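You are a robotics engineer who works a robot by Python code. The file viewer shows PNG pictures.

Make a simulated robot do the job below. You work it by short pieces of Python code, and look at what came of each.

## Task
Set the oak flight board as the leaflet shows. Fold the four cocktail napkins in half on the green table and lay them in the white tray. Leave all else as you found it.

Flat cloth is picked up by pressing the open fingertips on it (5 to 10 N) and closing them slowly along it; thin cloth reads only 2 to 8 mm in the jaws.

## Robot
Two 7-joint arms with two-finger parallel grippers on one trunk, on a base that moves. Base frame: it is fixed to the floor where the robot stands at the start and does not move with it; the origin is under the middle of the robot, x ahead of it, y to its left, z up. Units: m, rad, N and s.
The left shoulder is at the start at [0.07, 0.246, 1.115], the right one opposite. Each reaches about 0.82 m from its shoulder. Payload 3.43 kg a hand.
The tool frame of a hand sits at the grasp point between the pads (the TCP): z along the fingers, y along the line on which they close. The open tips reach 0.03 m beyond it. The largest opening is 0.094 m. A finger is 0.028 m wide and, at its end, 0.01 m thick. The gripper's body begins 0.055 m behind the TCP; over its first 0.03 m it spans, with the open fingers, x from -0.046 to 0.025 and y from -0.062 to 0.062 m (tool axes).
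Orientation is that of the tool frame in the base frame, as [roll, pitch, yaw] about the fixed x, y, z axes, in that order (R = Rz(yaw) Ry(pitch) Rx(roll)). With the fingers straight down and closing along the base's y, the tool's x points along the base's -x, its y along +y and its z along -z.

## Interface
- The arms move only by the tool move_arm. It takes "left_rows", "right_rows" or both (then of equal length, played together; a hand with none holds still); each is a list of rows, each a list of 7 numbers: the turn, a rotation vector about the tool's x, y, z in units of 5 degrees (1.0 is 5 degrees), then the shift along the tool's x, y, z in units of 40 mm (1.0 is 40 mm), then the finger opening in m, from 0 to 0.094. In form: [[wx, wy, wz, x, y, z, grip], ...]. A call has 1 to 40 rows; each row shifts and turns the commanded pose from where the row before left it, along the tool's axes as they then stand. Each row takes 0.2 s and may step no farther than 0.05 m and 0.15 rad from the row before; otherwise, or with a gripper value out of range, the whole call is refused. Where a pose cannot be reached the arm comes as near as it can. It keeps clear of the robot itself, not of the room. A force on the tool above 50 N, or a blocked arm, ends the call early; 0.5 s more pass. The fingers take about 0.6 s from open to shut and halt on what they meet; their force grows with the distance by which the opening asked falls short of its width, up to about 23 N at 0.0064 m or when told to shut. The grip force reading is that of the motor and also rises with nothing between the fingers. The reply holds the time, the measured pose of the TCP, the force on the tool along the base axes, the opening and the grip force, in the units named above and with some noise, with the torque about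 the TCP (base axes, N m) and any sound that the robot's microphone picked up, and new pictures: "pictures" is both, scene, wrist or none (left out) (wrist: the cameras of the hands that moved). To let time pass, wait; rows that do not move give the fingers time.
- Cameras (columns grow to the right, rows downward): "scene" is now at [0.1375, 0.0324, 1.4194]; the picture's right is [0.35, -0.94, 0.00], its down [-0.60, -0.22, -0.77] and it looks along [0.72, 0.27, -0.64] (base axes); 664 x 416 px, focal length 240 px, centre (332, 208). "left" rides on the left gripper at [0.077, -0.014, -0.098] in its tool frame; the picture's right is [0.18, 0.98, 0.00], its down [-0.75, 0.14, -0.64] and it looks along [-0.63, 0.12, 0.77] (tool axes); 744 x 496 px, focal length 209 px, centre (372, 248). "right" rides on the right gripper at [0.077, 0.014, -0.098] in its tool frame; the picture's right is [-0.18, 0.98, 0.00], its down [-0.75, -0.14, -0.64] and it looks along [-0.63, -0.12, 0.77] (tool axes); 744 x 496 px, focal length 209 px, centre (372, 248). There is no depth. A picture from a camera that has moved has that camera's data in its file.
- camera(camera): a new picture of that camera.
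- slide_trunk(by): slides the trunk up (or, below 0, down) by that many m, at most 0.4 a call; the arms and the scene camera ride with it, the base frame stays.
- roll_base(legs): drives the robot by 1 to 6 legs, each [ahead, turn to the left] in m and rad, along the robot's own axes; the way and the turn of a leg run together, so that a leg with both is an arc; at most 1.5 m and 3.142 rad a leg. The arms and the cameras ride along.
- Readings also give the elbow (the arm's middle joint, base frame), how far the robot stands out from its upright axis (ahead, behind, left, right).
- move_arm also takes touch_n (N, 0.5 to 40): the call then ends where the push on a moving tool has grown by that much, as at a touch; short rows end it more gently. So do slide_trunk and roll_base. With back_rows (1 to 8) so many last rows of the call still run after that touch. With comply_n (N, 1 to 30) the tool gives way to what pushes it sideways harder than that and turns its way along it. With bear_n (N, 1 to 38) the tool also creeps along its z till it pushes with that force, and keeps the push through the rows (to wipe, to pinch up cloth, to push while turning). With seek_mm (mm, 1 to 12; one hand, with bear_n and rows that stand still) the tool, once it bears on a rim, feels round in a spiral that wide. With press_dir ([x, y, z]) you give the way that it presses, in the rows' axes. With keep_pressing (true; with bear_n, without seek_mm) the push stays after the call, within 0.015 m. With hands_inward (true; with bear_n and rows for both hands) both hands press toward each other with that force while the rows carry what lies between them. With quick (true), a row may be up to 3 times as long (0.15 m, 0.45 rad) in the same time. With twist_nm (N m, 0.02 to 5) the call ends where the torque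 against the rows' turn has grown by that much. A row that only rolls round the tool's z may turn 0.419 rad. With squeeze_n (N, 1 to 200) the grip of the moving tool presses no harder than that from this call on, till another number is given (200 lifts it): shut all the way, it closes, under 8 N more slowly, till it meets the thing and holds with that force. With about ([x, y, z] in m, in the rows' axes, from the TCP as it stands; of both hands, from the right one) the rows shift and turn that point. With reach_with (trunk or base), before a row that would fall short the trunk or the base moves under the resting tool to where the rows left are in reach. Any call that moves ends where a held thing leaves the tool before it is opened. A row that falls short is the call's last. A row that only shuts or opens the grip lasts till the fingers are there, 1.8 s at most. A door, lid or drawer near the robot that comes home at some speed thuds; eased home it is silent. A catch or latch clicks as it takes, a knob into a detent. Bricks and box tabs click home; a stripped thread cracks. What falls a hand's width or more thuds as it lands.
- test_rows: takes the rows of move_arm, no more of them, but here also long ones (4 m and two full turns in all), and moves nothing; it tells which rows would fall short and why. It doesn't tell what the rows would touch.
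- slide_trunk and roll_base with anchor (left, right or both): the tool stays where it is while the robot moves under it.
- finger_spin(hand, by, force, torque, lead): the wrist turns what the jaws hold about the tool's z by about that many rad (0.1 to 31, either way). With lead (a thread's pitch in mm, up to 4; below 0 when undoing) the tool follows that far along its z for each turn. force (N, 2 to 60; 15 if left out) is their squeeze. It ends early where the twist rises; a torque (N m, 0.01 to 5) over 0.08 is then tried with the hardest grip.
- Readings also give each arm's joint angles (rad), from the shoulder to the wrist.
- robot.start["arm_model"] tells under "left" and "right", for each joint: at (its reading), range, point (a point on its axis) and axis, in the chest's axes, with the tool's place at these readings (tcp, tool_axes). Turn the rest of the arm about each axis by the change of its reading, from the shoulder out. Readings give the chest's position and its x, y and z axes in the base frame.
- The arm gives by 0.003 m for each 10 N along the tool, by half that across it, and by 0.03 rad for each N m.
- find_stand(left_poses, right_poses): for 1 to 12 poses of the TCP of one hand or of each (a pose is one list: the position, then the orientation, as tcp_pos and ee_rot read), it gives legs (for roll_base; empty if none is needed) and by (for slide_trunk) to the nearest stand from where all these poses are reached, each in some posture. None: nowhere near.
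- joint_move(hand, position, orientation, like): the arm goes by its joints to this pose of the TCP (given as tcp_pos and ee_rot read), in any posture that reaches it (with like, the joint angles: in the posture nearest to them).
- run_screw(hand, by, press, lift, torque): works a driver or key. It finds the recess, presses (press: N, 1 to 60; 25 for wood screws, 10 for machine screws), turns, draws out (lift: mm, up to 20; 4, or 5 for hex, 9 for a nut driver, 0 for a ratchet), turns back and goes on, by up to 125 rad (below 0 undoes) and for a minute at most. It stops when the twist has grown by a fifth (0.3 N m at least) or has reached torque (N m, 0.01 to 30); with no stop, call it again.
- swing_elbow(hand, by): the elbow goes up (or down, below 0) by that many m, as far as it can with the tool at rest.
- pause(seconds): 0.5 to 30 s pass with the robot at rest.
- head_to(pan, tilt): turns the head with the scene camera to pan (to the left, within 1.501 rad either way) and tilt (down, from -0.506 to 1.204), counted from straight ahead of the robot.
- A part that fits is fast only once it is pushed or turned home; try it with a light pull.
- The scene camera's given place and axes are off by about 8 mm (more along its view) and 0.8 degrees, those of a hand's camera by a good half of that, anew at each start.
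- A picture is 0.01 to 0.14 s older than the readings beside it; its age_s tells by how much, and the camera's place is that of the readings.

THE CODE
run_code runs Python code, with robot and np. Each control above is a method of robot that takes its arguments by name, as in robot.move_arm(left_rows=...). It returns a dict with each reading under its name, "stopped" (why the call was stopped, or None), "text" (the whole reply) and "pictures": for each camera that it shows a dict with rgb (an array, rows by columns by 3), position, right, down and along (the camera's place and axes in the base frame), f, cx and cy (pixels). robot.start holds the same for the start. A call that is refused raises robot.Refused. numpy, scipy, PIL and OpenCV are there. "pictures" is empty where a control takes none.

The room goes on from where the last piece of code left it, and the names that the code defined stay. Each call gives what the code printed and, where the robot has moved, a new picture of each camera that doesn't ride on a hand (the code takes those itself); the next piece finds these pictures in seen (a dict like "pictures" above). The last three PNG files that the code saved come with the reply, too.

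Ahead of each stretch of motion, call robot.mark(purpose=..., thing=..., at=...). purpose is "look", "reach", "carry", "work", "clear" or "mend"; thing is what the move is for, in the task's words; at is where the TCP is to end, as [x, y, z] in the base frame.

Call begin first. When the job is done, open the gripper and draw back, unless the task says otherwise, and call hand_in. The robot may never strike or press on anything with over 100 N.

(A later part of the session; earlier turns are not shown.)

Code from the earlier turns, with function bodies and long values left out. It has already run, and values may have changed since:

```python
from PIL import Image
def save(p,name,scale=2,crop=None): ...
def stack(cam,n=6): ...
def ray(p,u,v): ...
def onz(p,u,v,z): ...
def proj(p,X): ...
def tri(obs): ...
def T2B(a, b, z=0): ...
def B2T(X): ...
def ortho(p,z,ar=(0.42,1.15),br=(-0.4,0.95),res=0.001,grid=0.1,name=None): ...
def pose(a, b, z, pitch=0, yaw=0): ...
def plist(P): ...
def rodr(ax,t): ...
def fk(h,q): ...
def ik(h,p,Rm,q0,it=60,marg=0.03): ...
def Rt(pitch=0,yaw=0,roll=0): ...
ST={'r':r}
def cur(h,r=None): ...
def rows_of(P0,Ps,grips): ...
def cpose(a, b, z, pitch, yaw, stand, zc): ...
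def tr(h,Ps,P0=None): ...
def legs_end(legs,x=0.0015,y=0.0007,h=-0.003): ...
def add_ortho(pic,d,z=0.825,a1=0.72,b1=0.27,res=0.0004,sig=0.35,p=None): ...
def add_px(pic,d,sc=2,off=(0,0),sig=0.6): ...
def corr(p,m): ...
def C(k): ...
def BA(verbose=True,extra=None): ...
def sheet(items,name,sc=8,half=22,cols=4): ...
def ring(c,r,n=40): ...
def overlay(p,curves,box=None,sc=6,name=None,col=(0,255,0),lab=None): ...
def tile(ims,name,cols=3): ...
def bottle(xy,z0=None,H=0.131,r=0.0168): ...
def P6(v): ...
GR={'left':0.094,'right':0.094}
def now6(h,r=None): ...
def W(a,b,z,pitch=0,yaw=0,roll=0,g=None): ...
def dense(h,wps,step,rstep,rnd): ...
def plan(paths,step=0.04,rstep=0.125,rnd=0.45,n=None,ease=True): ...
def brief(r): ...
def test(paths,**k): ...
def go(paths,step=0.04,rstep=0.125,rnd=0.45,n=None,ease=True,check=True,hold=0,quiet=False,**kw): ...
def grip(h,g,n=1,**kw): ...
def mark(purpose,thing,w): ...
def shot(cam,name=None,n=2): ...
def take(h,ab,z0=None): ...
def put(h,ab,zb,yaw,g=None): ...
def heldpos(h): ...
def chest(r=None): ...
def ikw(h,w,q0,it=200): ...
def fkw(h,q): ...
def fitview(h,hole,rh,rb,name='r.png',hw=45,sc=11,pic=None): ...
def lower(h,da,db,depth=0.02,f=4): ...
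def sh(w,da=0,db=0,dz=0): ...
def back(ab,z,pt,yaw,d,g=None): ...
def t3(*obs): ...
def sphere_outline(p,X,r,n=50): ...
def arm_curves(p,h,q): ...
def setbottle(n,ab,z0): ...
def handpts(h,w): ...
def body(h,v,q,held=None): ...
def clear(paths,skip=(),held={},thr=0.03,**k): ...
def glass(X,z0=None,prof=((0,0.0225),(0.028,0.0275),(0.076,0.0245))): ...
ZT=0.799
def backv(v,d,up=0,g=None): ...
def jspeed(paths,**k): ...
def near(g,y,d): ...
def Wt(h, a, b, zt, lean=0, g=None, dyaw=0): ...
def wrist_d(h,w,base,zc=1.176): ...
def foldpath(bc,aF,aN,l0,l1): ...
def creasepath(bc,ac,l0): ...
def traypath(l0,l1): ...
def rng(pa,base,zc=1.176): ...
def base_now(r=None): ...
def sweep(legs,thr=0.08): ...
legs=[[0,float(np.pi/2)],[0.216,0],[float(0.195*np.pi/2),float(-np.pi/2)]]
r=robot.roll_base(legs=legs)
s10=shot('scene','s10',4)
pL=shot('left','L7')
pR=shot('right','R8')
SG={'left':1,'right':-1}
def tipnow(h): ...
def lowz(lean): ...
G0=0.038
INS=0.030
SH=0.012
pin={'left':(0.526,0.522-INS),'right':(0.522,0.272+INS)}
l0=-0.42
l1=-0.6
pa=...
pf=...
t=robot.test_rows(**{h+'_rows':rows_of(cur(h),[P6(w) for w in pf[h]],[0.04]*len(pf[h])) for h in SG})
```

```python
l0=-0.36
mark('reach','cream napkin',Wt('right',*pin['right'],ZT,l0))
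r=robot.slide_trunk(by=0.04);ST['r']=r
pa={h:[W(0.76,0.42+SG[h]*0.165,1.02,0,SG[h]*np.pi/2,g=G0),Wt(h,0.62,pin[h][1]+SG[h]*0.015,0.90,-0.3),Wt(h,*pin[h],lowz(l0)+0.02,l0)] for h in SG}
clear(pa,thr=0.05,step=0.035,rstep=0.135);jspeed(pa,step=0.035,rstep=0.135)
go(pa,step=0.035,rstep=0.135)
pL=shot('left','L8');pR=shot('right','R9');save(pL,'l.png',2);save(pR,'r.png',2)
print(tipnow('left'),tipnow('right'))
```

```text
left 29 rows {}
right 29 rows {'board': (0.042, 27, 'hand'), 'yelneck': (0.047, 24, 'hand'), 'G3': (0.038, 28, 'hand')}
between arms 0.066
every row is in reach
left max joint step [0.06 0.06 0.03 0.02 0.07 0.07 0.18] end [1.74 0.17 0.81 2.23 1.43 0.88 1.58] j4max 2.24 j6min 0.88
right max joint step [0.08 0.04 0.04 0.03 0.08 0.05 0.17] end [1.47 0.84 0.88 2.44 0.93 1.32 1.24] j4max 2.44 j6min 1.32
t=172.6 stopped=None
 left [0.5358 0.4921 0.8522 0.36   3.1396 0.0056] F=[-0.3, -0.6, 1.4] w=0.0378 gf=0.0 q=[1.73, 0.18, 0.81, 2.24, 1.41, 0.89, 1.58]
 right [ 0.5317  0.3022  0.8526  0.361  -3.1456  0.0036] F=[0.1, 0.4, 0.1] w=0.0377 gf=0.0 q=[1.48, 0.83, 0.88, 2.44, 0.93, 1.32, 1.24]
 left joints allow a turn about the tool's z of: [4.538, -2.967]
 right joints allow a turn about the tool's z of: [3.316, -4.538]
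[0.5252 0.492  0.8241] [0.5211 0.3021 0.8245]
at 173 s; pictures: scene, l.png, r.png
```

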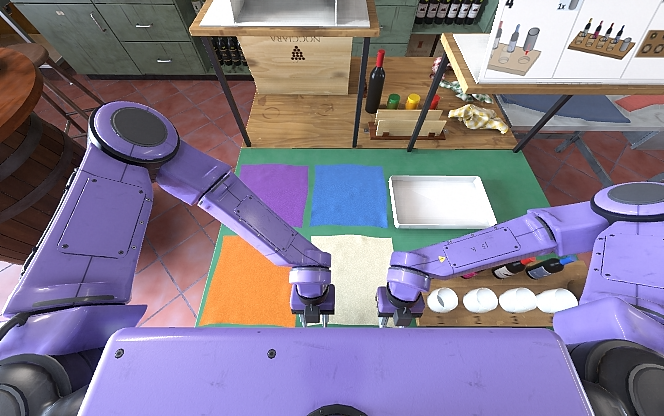

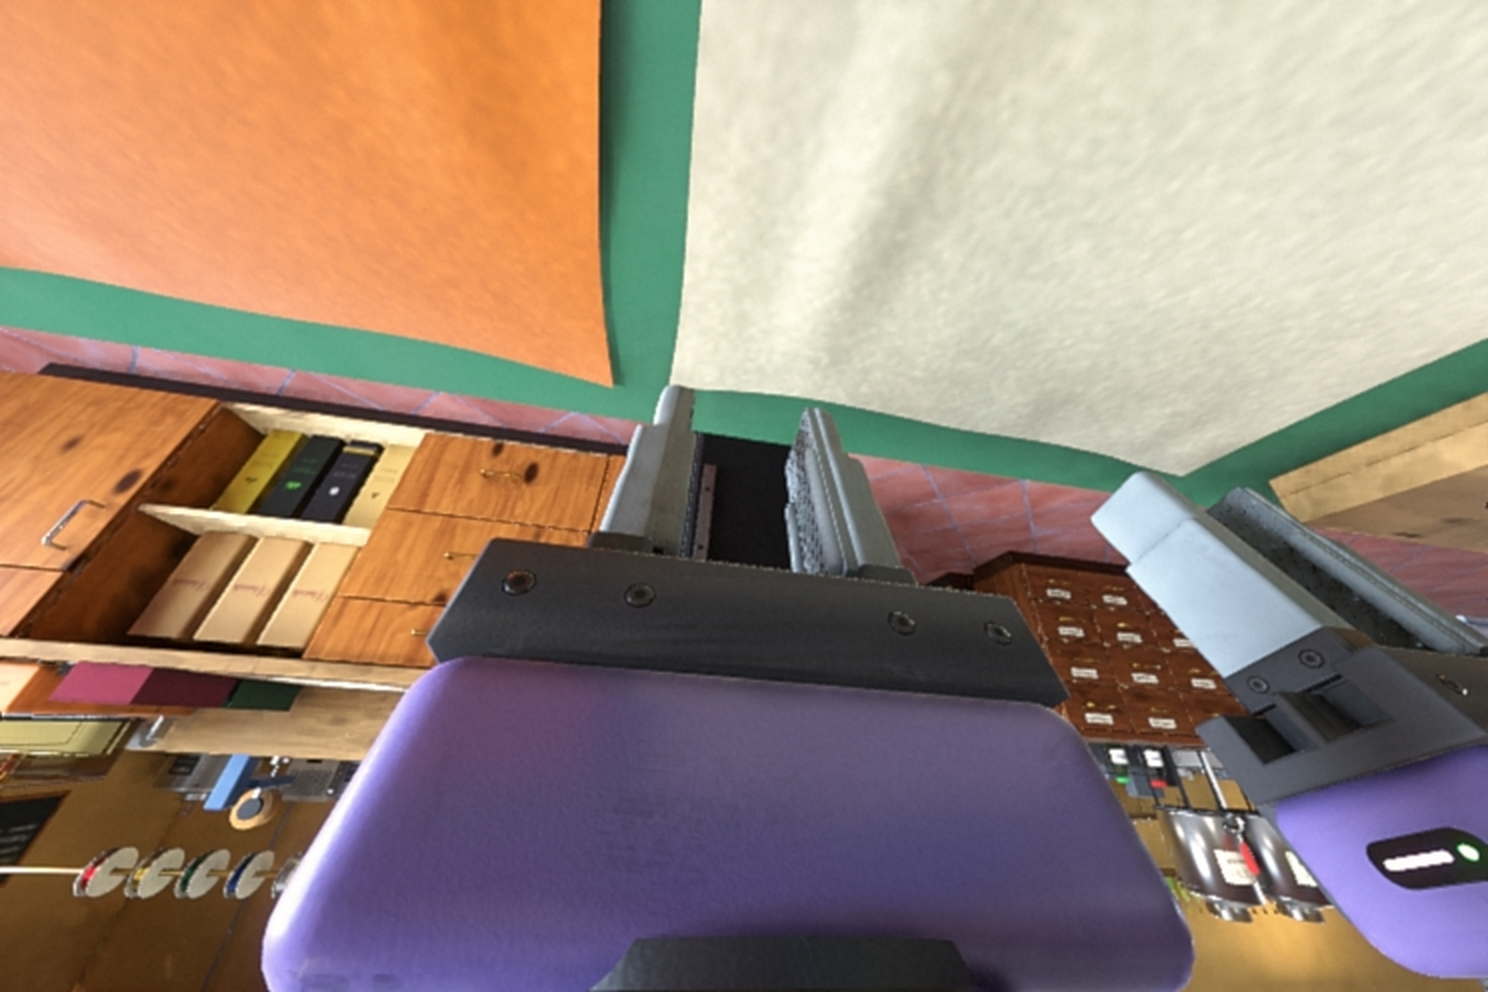

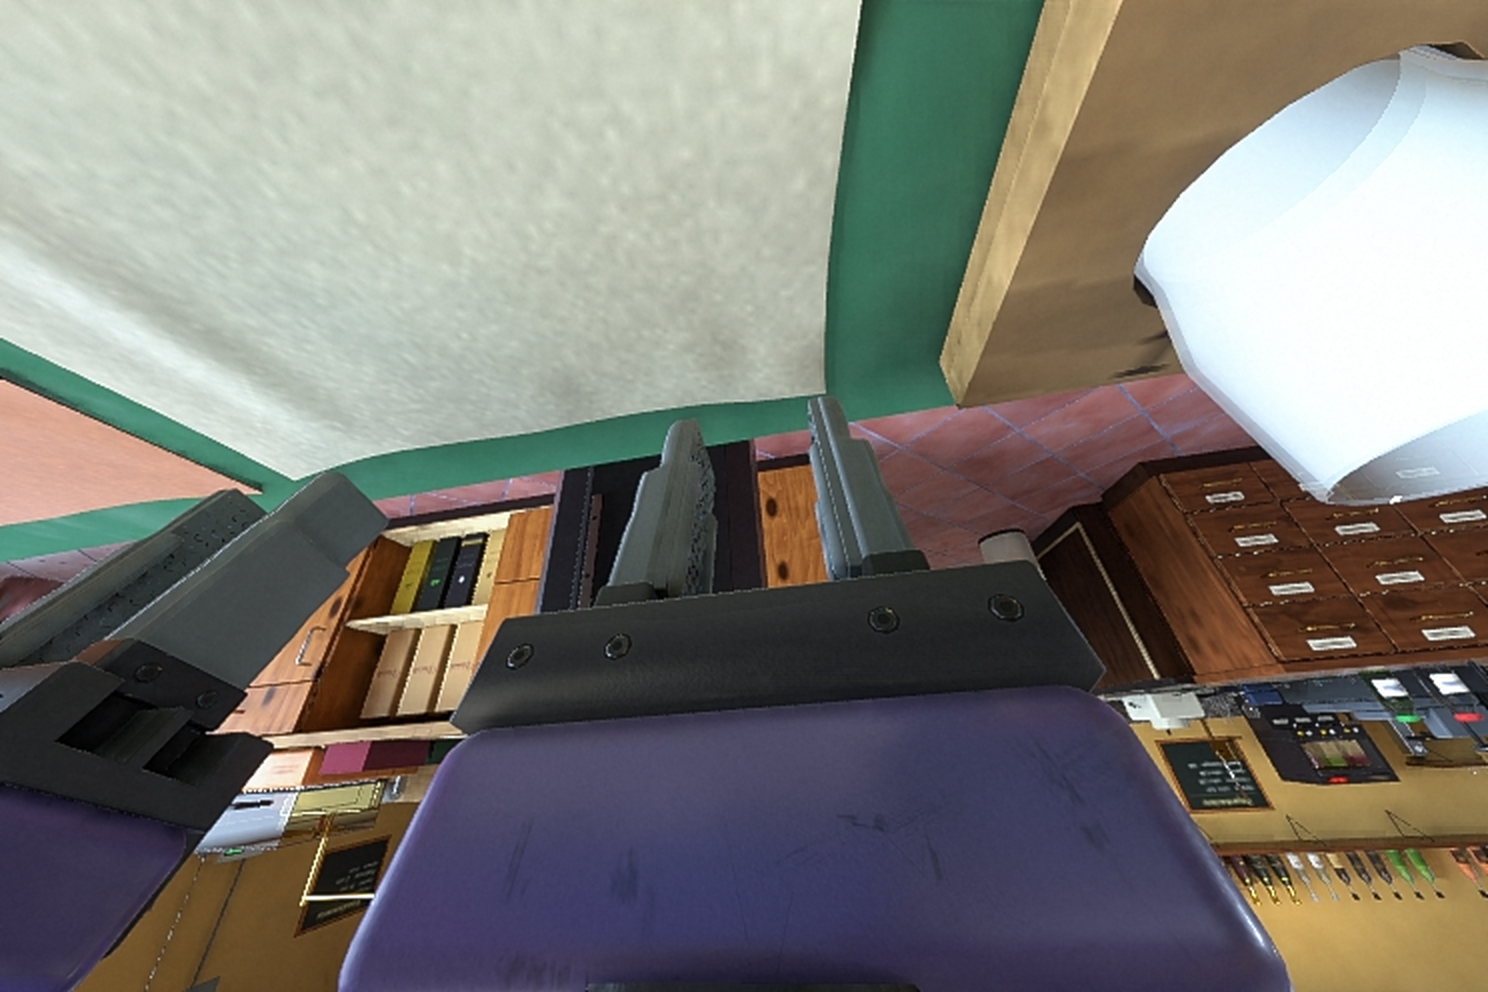

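```python
print(B2T(onz(pL,671/2,385/2,ZT+0.001)),B2T(onz(pR,826/2,394/2,ZT+0.001)),B2T(onz(pR,300/2,479/2,ZT+0.001)),B2T(onz(pL,1183/2,474/2,ZT+0.001)))
def pinch(hs=('left','right'),g0=None,sh_=None,f=7,nstill=4,nclose=8,lean=None):
    g0=g0 or G0;sh_=SH if sh_ is None else sh_;rows={}
    for h in hs:
        _,Rm=cur(h);d=Rm.inv().apply(T2B(0.,-SG[h]*sh_,0.))/0.04/nclose
        rows[h+'_rows']=[[0]*6+[g0]]*nstill+[[0,0,0,*map(float,d),float(g0*(1-(i+1)/nclose))] for i in range(nclose)]+[[0]*7]*2
    r=robot.move_arm(**rows,bear_n=f,squeeze_n=200);ST['r']=r
    for h in hs: GR[h]=0.
    brief(r);print({h:tipnow(h) for h in hs});return r
mark('work','cream napkin',Wt('right',*pin['right'],ZT,l0))
go({h:[Wt(h,pin[h][0]+0.001,pin[h][1],lowz(l0)+0.004,l0)] for h in SG},step=0.008,quiet=True)
r=pinch()
pL=shot('left');pR=shot('right')
def pair(pL,pR,box=(222,100,522,320),sc=2.5,name='a.png'):
    Image.fromarray(np.hstack([np.array(Image.fromarray(p['rgb']).crop(box).resize((int((box[2]-box[0])*sc),int((box[3]-box[1])*sc)),Image.BICUBIC)) for p in(pL,pR)])).save(name)
pair(pL,pR)
```

```text
[0.5179 0.5225 0.8   ] [0.5138 0.2716 0.8   ] [0.5171 0.5164 0.8   ] [0.5153 0.2768 0.8   ]
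t=176.7 stopped=None
 left [ 0.5372  0.4809  0.8342  0.356   3.1446 -0.0066] F=[0.0, 2.4, 9.0] w=0.0013 gf=0.0 q=[1.69, 0.12, 0.8, 2.17, 1.42, 0.88, 1.59]
 right [ 0.5321  0.3133  0.8343  0.356  -3.1436  0.0066] F=[1.5, -2.4, 5.4] w=0.0029 gf=2.5 q=[1.42, 0.76, 0.89, 2.38, 0.91, 1.3, 1.28]
 left_mean force: [-0.22, 2.94, 7.02]
 right_mean force: [1.7, -3.13, 5.58]
 left joints allow a turn about the tool's z of: [4.538, -3.142]
 right joints allow a turn about the tool's z of: [3.316, -4.712]
{'left': array([0.5267, 0.4811, 0.8061]), 'right': array([0.5217, 0.3132, 0.8062])}
at 177 s; pictures: scene, a.png
```

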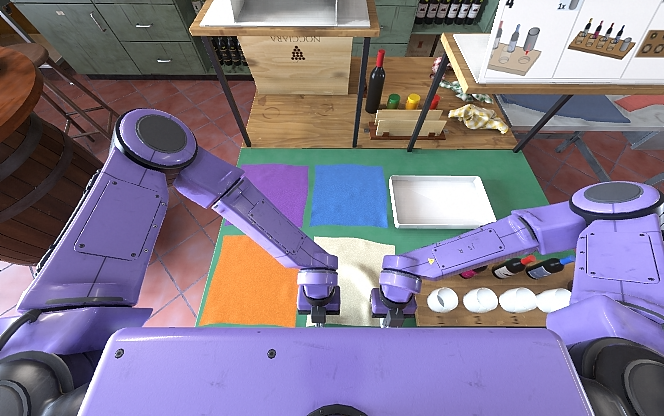

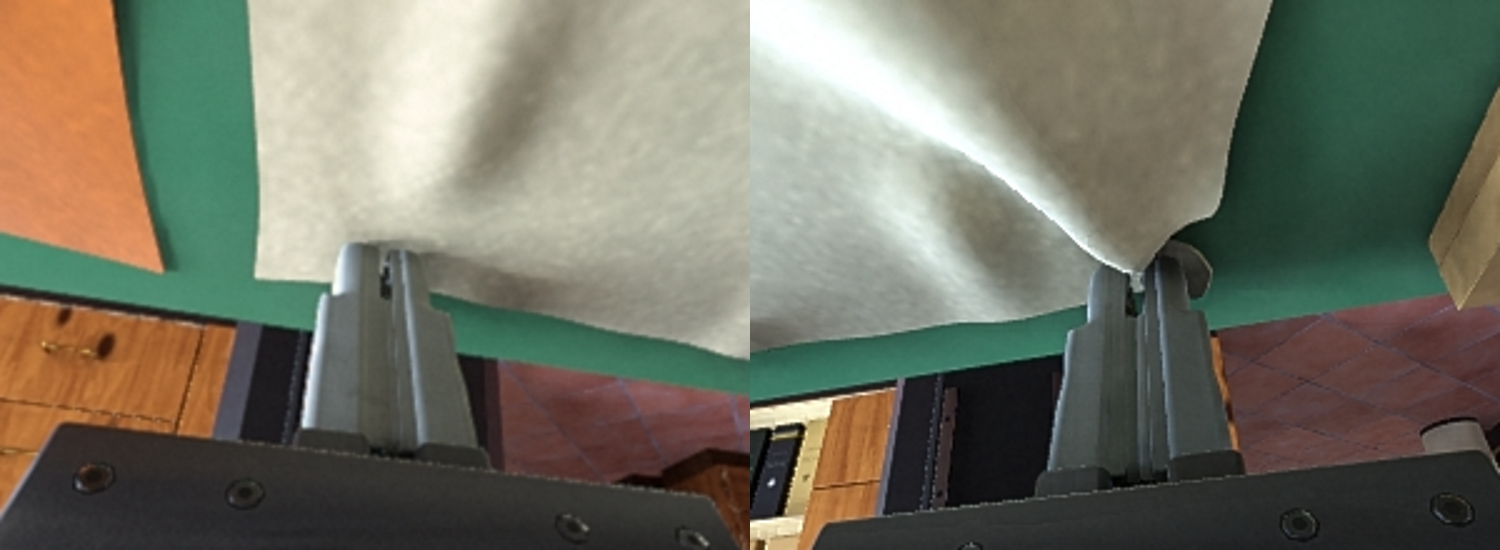

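```python
save(pL,'l.png',2);save(pR,'r.png',2)
s=shot('scene',n=3);ortho(s,ZT,ar=(0.47,0.85),br=(0.2,0.6),res=0.0005,grid=0.05,name='b.png');
print(B2T(onz(pL,222+255/2.5,100+278/2.5,ZT+0.002)))
```

```text
[0.5173 0.5176 0.801 ]
at 177 s; pictures: l.png, r.png, b.png
```

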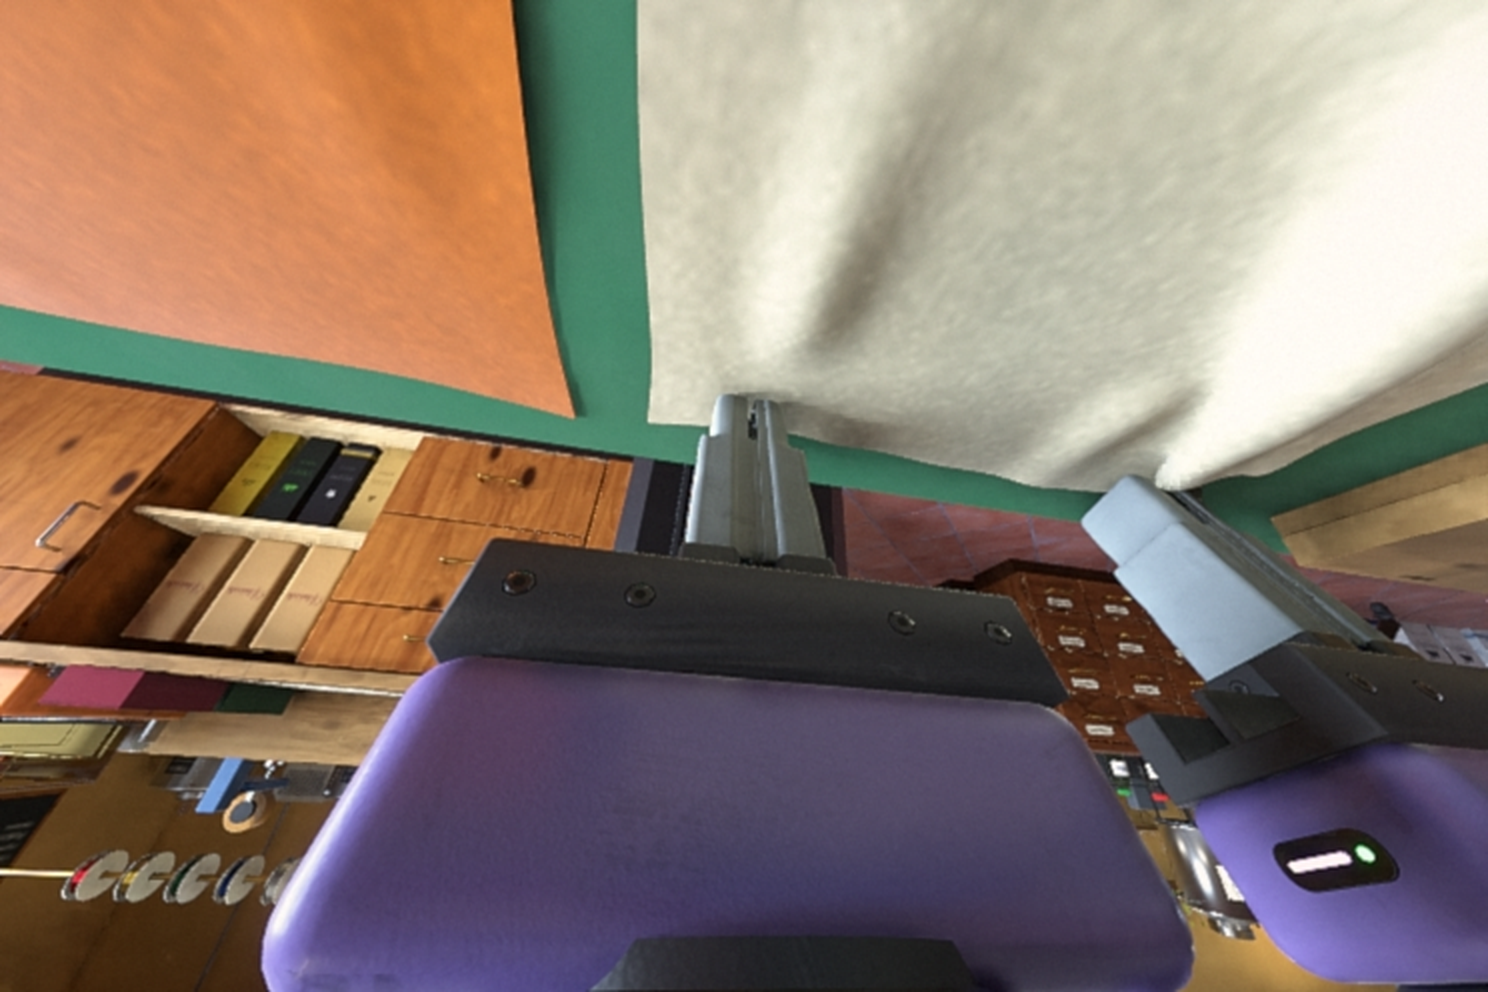

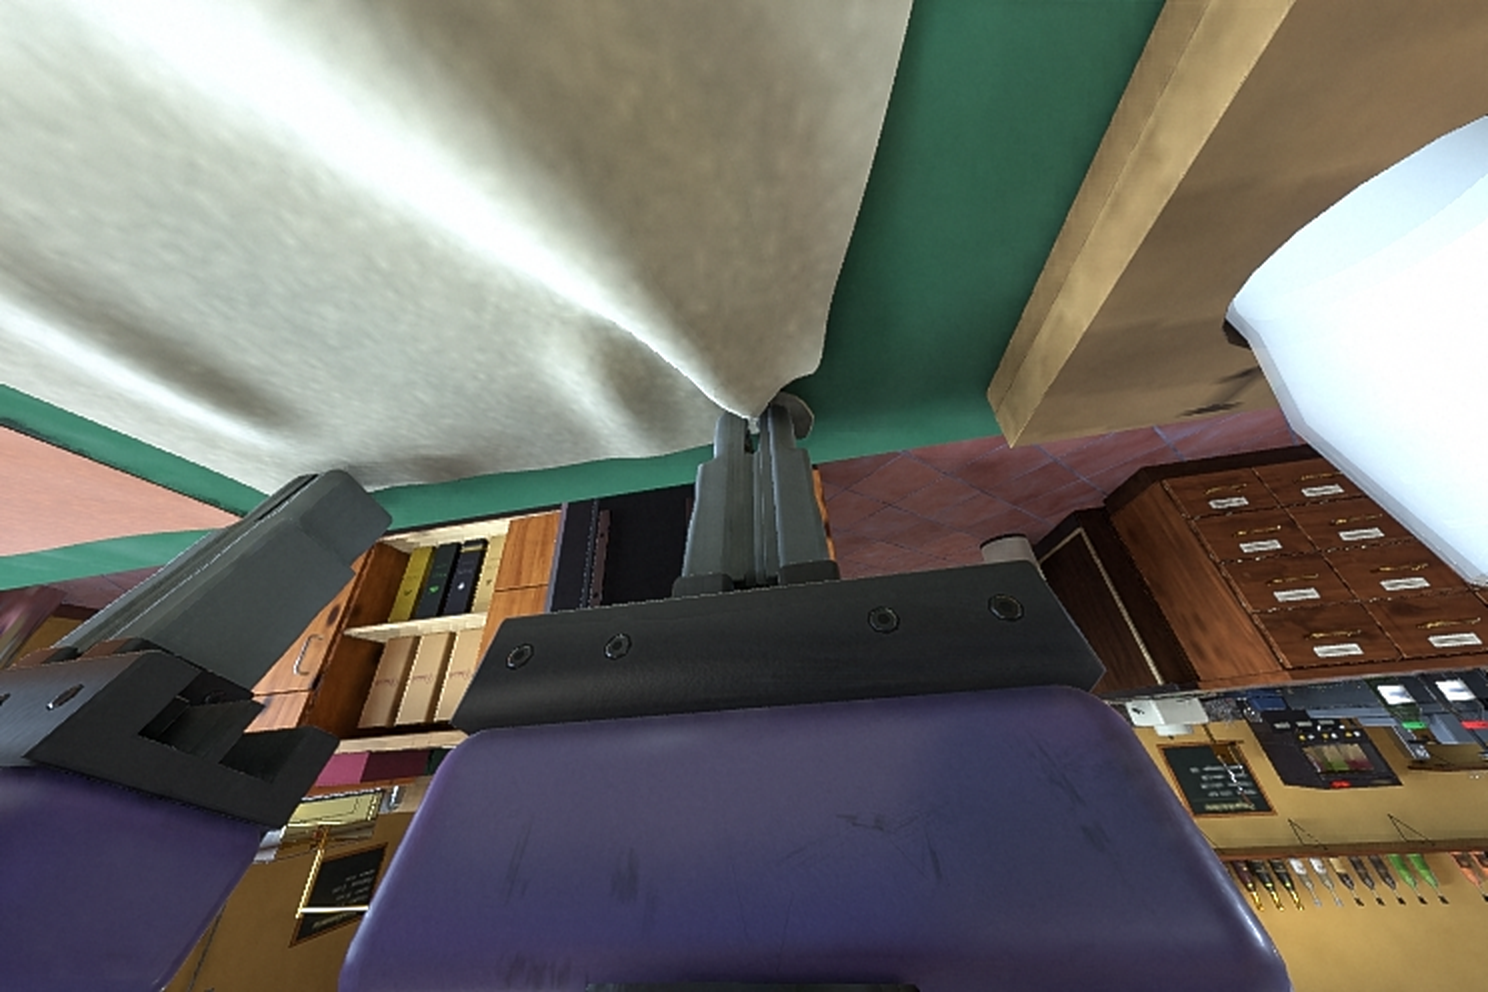

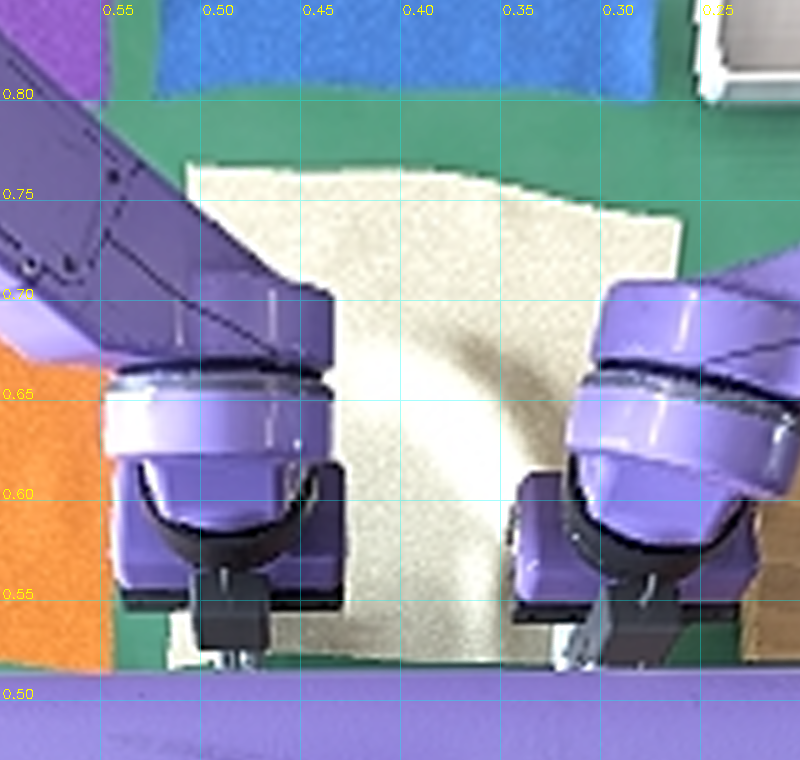

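```python
mark('mend','cream napkin',Wt('left',0.527,0.478,ZT,l0))
go({'left':[Wt('left',0.527,0.480,lowz(l0)+0.009,l0,g=0.0),Wt('left',0.527,0.478,lowz(l0)+0.010,l0,g=0.06),Wt('left',0.527,0.478,lowz(l0)+0.005,l0)]},step=0.008,rnd=0.1,quiet=True)
r=pinch(('left',),g0=0.06,sh_=0.004,f=8,nclose=12)
pL=shot('left');pR=shot('right');pair(pL,pR)
```

```text
t=184.5 stopped=None
 left [0.5362 0.4722 0.8342 0.356  3.1346 0.0066] F=[2.0, -2.6, 8.6] w=0.0021 gf=23.3 q=[1.67, 0.1, 0.82, 2.15, 1.41, 0.88, 1.6]
 right [ 0.5321  0.3137  0.8342  0.356  -3.1406  0.0016] F=[0.3, 0.0, 5.9] w=0.0029 gf=3.2 q=[1.42, 0.76, 0.89, 2.38, 0.91, 1.29, 1.28]
 left_mean force: [1.7, -2.81, 7.14]
 right_mean force: [0.37, -0.11, 6.4]
 left joints allow a turn about the tool's z of: [4.538, -3.142]
{'left': array([0.5257, 0.472 , 0.8061])}
at 185 s; pictures: scene, a.png
```

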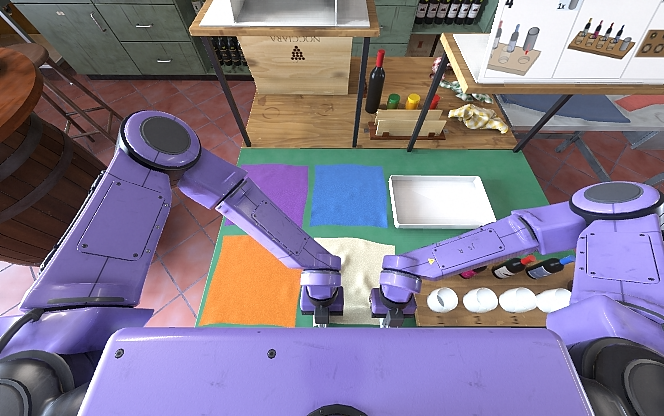

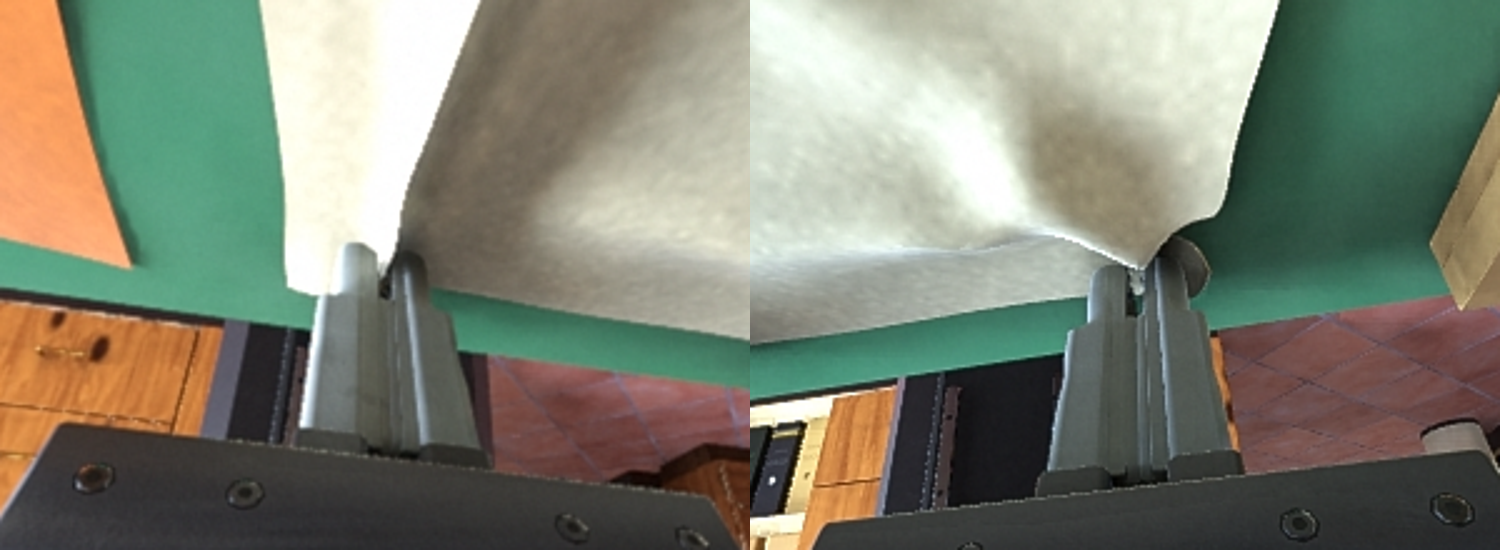

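```python
mark('work','cream napkin',Wt('right',0.522,0.313,ZT,l0))
r=grip('right',0.0,squeeze_n=200)
pR=shot('right');pair(pL,pR)
s=shot('scene',n=3);ortho(s,ZT,ar=(0.47,0.85),br=(0.2,0.6),res=0.0005,grid=0.05,name='b.png');
```

```text
t=184.8 stopped=None
 left [0.5362 0.4722 0.8342 0.354  3.1346 0.0066] F=[1.3, -2.8, 10.0] w=0.0021 gf=22.7 q=[1.67, 0.1, 0.82, 2.15, 1.41, 0.88, 1.6]
 right [ 0.532   0.3137  0.8342  0.356  -3.1406  0.0016] F=[0.5, 0.0, 6.4] w=0.003 gf=2.9 q=[1.42, 0.77, 0.89, 2.38, 0.91, 1.29, 1.28]
 left_mean force: [1.67, -2.74, 9.69]
 right_mean force: [0.64, -0.16, 6.25]
 right joints allow a turn about the tool's z of: [3.316, -4.712]
at 185 s; pictures: scene, a.png, b.png
```

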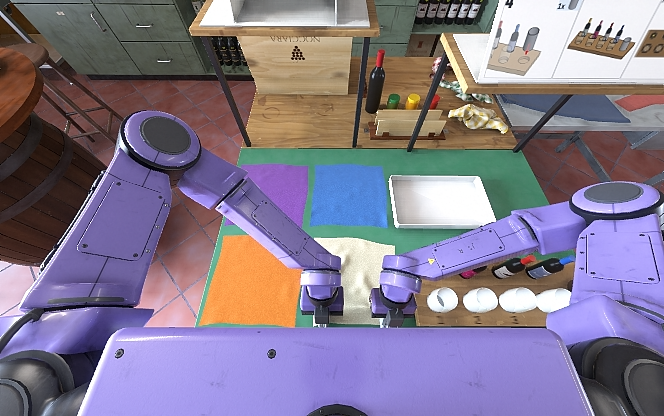

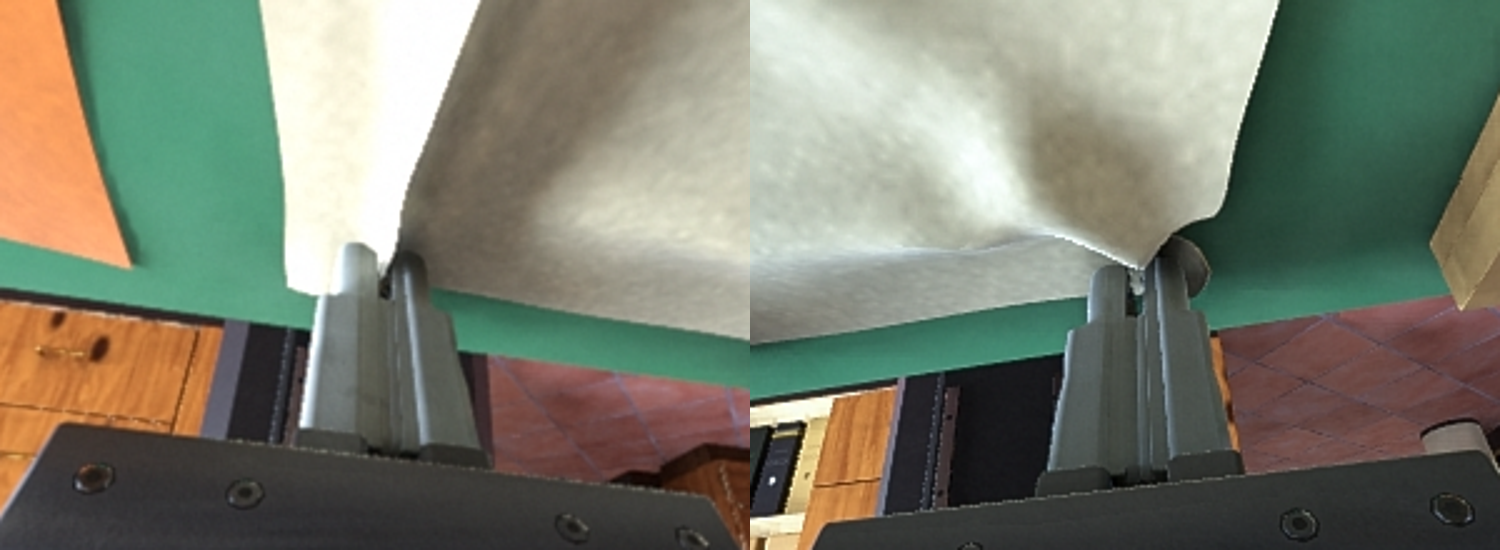

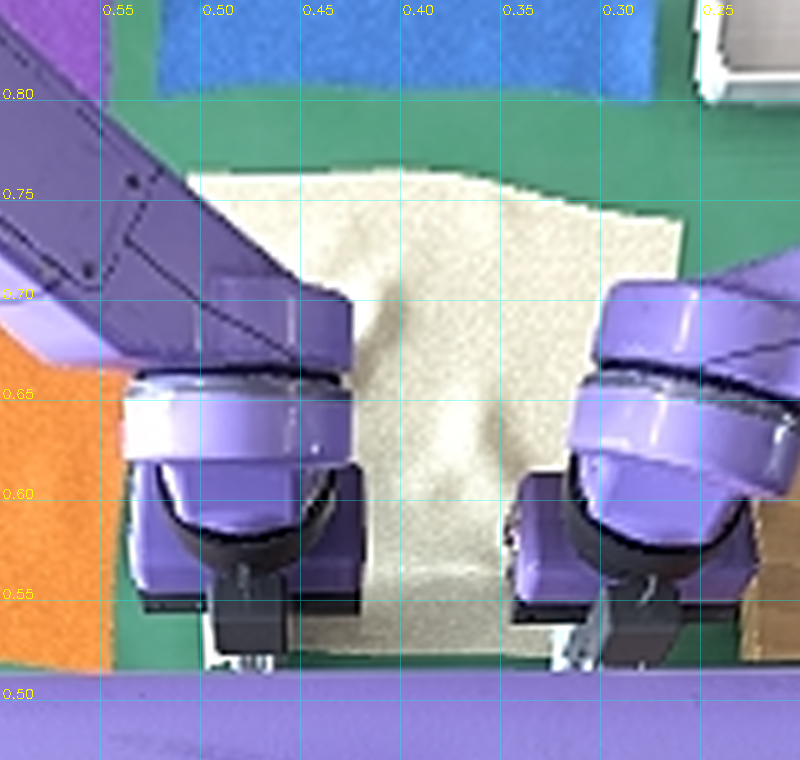

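```python
bb={'left':0.470,'right':0.315}
mark('work','cream napkin',Wt('right',0.727,0.31,ZT+0.012,l1))
pa={h:[Wt(h,0.535,bb[h],ZT+0.03,l0),Wt(h,0.59,bb[h]-0.002,ZT+0.085,-0.42),Wt(h,0.645,bb[h]-0.004,ZT+0.10,-0.5),Wt(h,0.70,bb[h]-0.006,ZT+0.07,-0.58),Wt(h,0.72,bb[h]-0.006,ZT+0.04,l1)] for h in SG}
go(pa,step=0.018)
pL=shot('left');pR=shot('right');save(pL,'l.png',1.5);save(pR,'r.png',1.5)
s=shot('scene',n=3);ortho(s,ZT,ar=(0.47,0.85),br=(0.2,0.6),res=0.0005,grid=0.05,name='b.png');
```

```text
t=188.6 stopped=None
 left [ 0.7366  0.4658  0.8597  0.604   3.1466 -0.0056] F=[0.0, -1.7, 1.5] w=0.0021 gf=23.2 q=[1.58, 0.13, 0.95, 1.38, 1.86, 1.51, 0.49]
 right [ 0.7372  0.3094  0.8612  0.602  -3.1386 -0.0066] F=[0.1, 0.9, -0.4] w=0.0016 gf=23.1 q=[1.52, 0.57, 1.05, 1.62, 1.55, 1.64, 0.39]
 left joints allow a turn about the tool's z of: [3.491, -2.618]
 right joints allow a turn about the tool's z of: [2.618, -3.316]
at 189 s; pictures: scene, l.png, r.png, b.png
```

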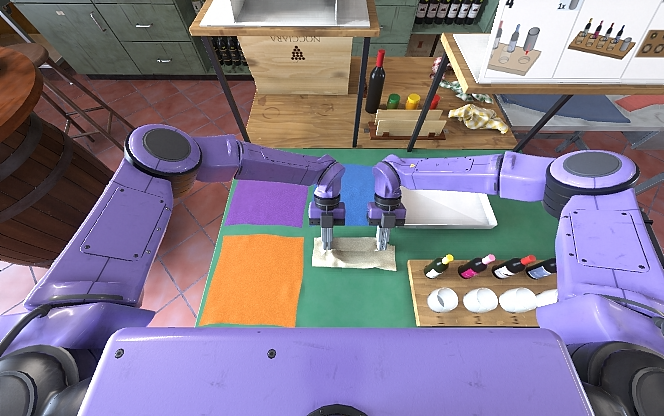

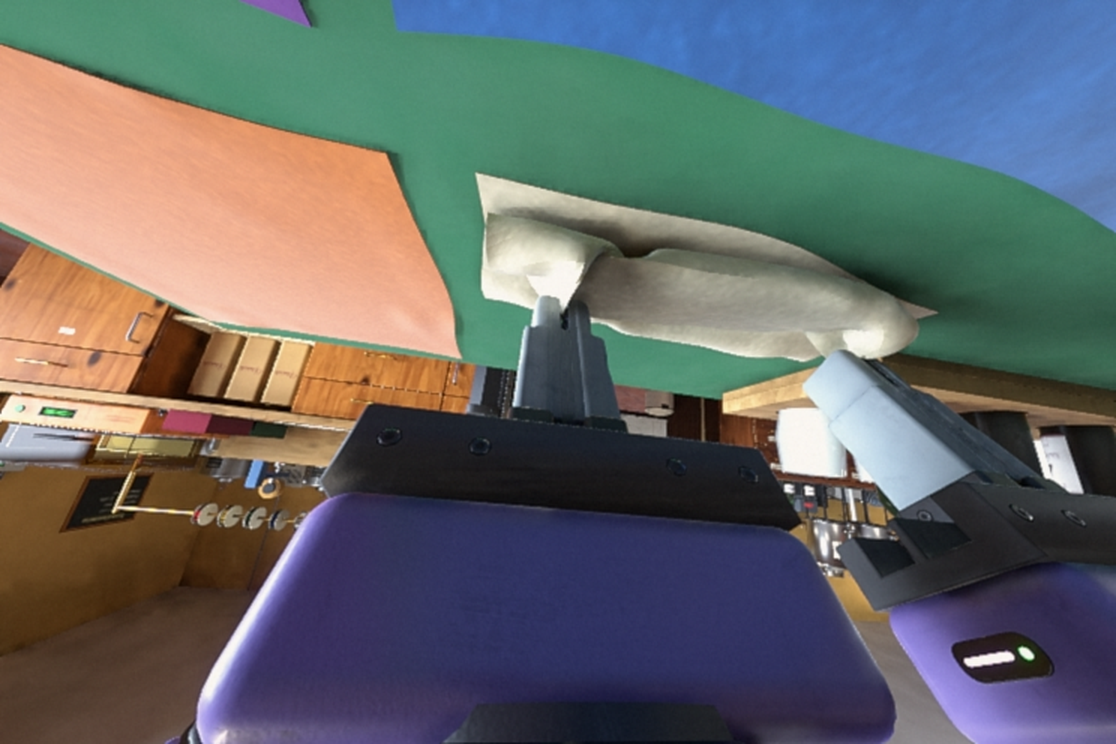

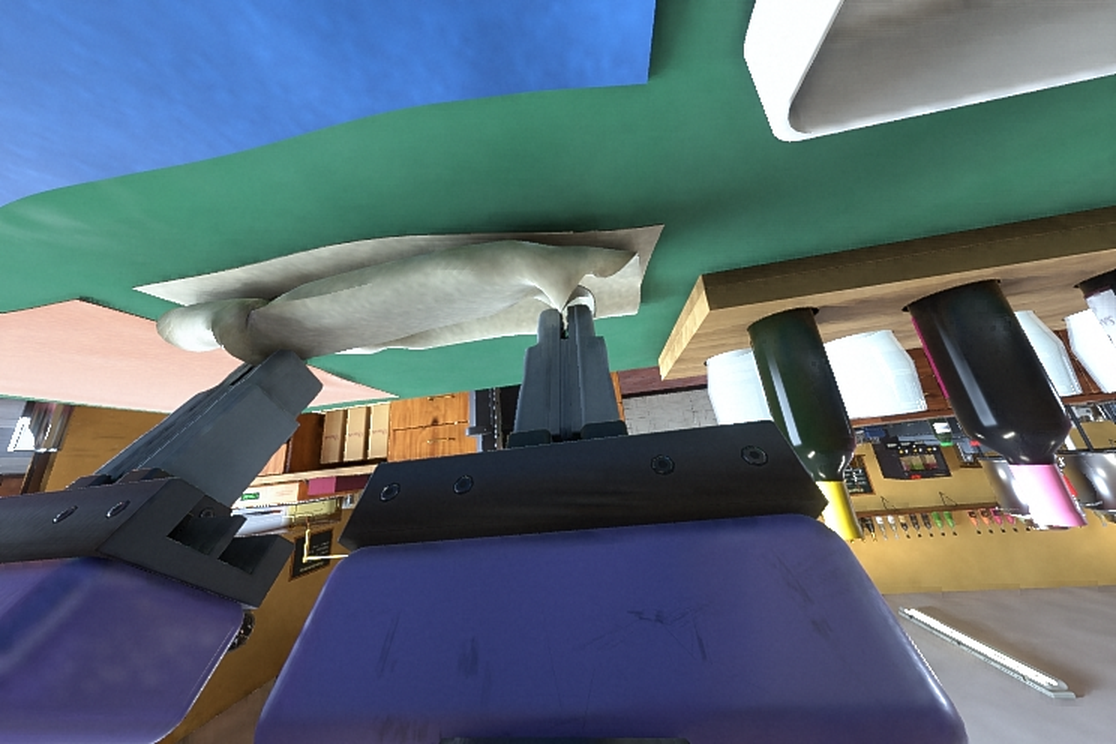

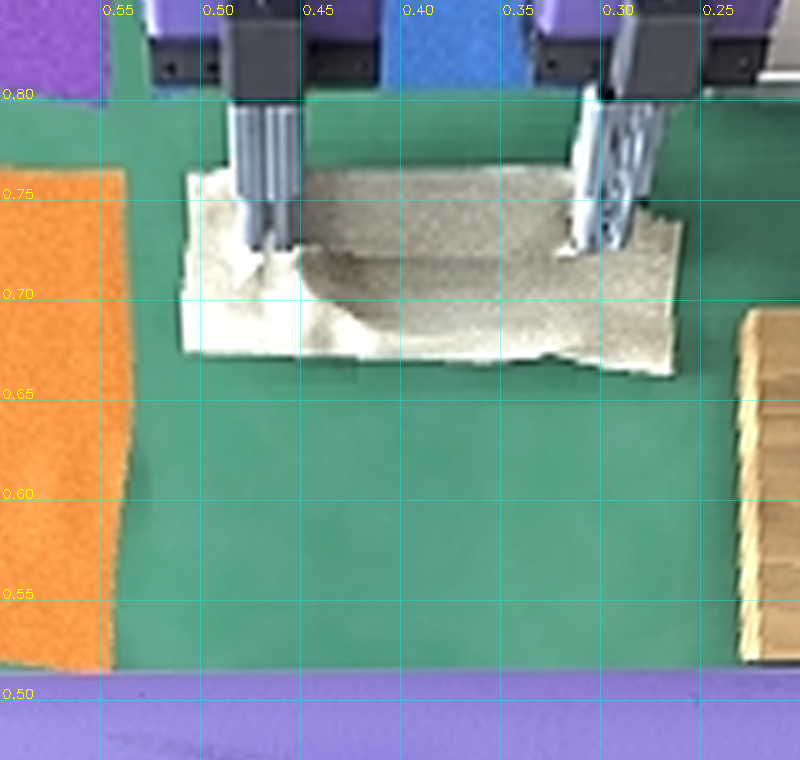

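```python
pa={h:[Wt(h,0.695,bb[h]-0.006,ZT+0.075,-1.0)] for h in SG}
clear(pa,thr=0.05,step=0.015,rstep=0.08)
go(pa,step=0.015,rstep=0.08)
pL=shot('left');pR=shot('right');save(pL,'l.png',1.5);save(pR,'r.png',1.5)
s=shot('scene',n=3);ortho(s,ZT,ar=(0.55,0.85),br=(0.2,0.6),res=0.0005,grid=0.05,name='b.png');
```

```text
left 6 rows {}
right 6 rows {'trayL': (0.04, 5, 'hand')}
between arms 0.031
every row is in reach
t=190.5 stopped=None
 left [ 0.7202  0.4641  0.8897  1.007   3.1446 -0.0016] F=[0.4, -1.4, 2.3] w=0.0021 gf=22.8 q=[1.5, 0.05, 0.92, 1.13, 1.97, 1.98, 0.13]
 right [ 0.7201  0.3089  0.8904  1.002  -3.1416 -0.0036] F=[1.4, 0.3, -0.3] w=0.0016 gf=23.1 q=[1.5, 0.45, 0.99, 1.4, 1.7, 2.03, 0.06]
 left joints allow a turn about the tool's z of: [3.142, -3.142]
 right joints allow a turn about the tool's z of: [2.967, -2.967]
at 190 s; pictures: scene, l.png, r.png, b.png
```

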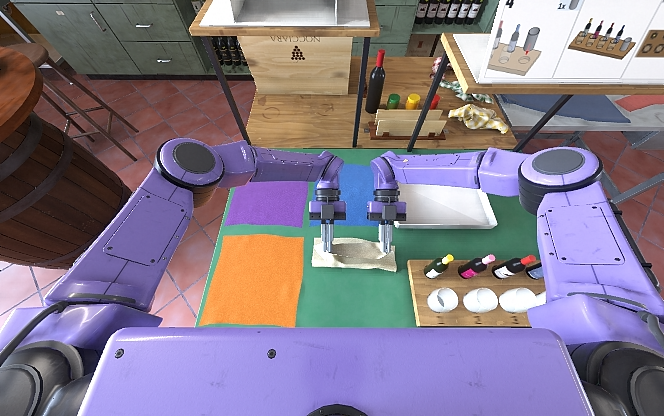

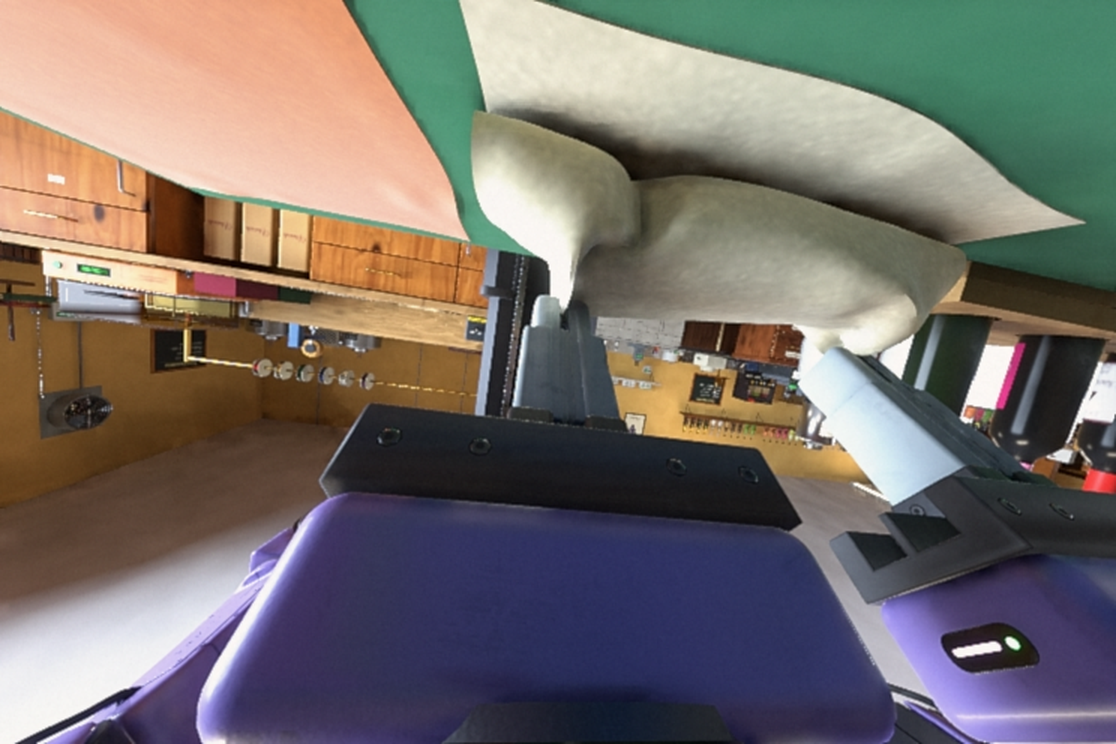

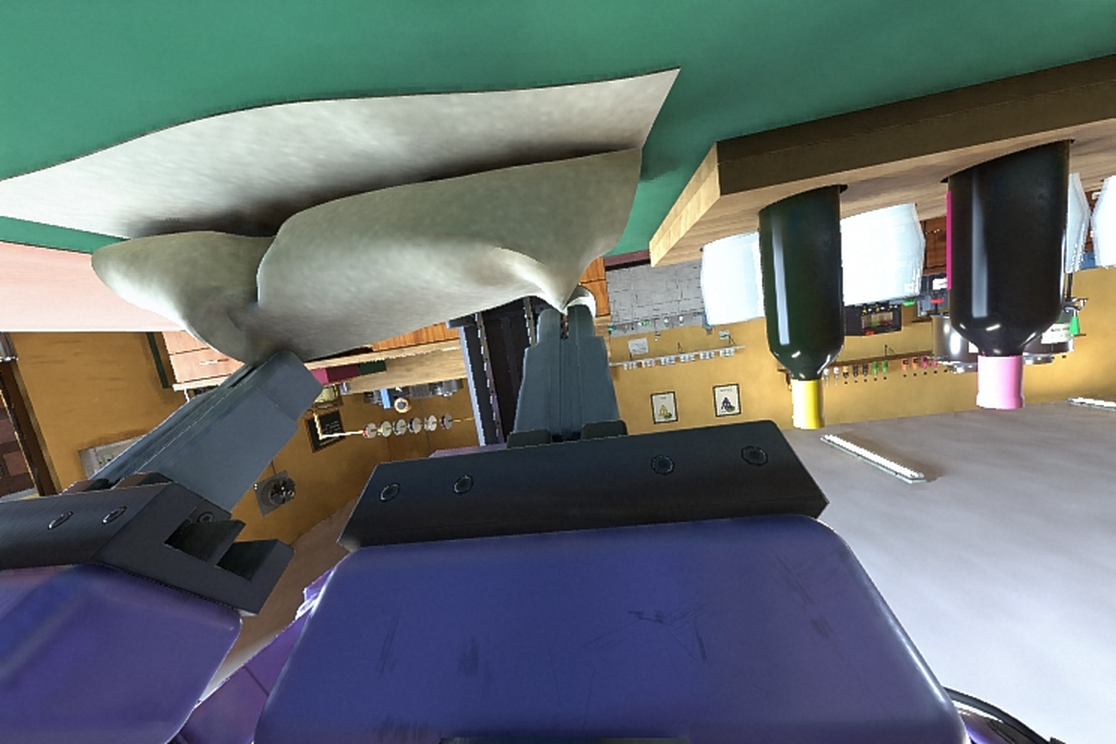

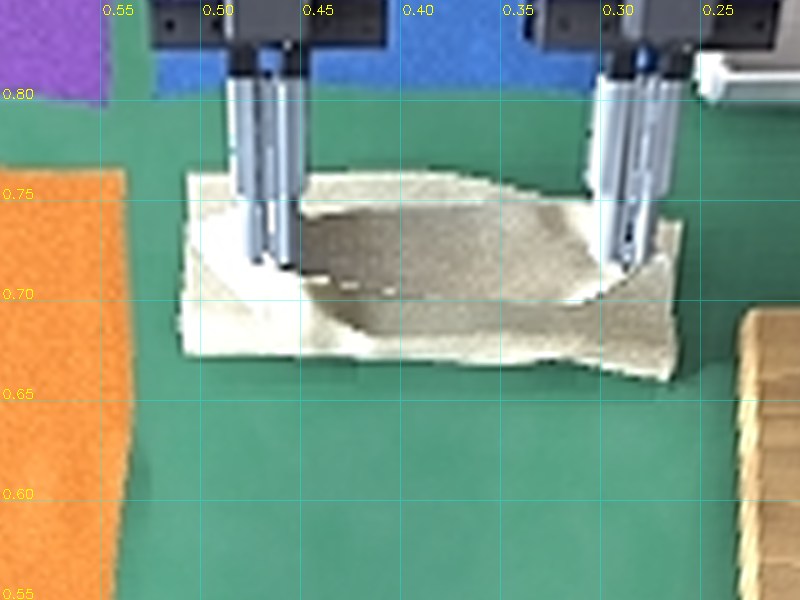

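```python
mark('mend','cream napkin',Wt('right',0.68,0.309,ZT+0.06,-1.0))
pa={h:[Wt(h,0.63,bb[h]-0.004,ZT+0.085,-0.9),Wt(h,0.555,bb[h]-0.003,ZT+0.055,-0.8)] for h in SG}
clear(pa,thr=0.05,step=0.018,rstep=0.08)
go(pa,step=0.018,rstep=0.08,quiet=True)
pL=shot('left');pR=shot('right');pair(pL,pR,box=(0,0,744,330),sc=1.1)
s=shot('scene',n=3);ortho(s,ZT,ar=(0.5,0.85),br=(0.2,0.6),res=0.0005,grid=0.05,name='b.png');
```

```text
left 10 rows {}
right 10 rows {'trayL': (0.043, 0, 'hand')}
between arms 0.031
every row is in reach
at 193 s; pictures: scene, a.png, b.png
```

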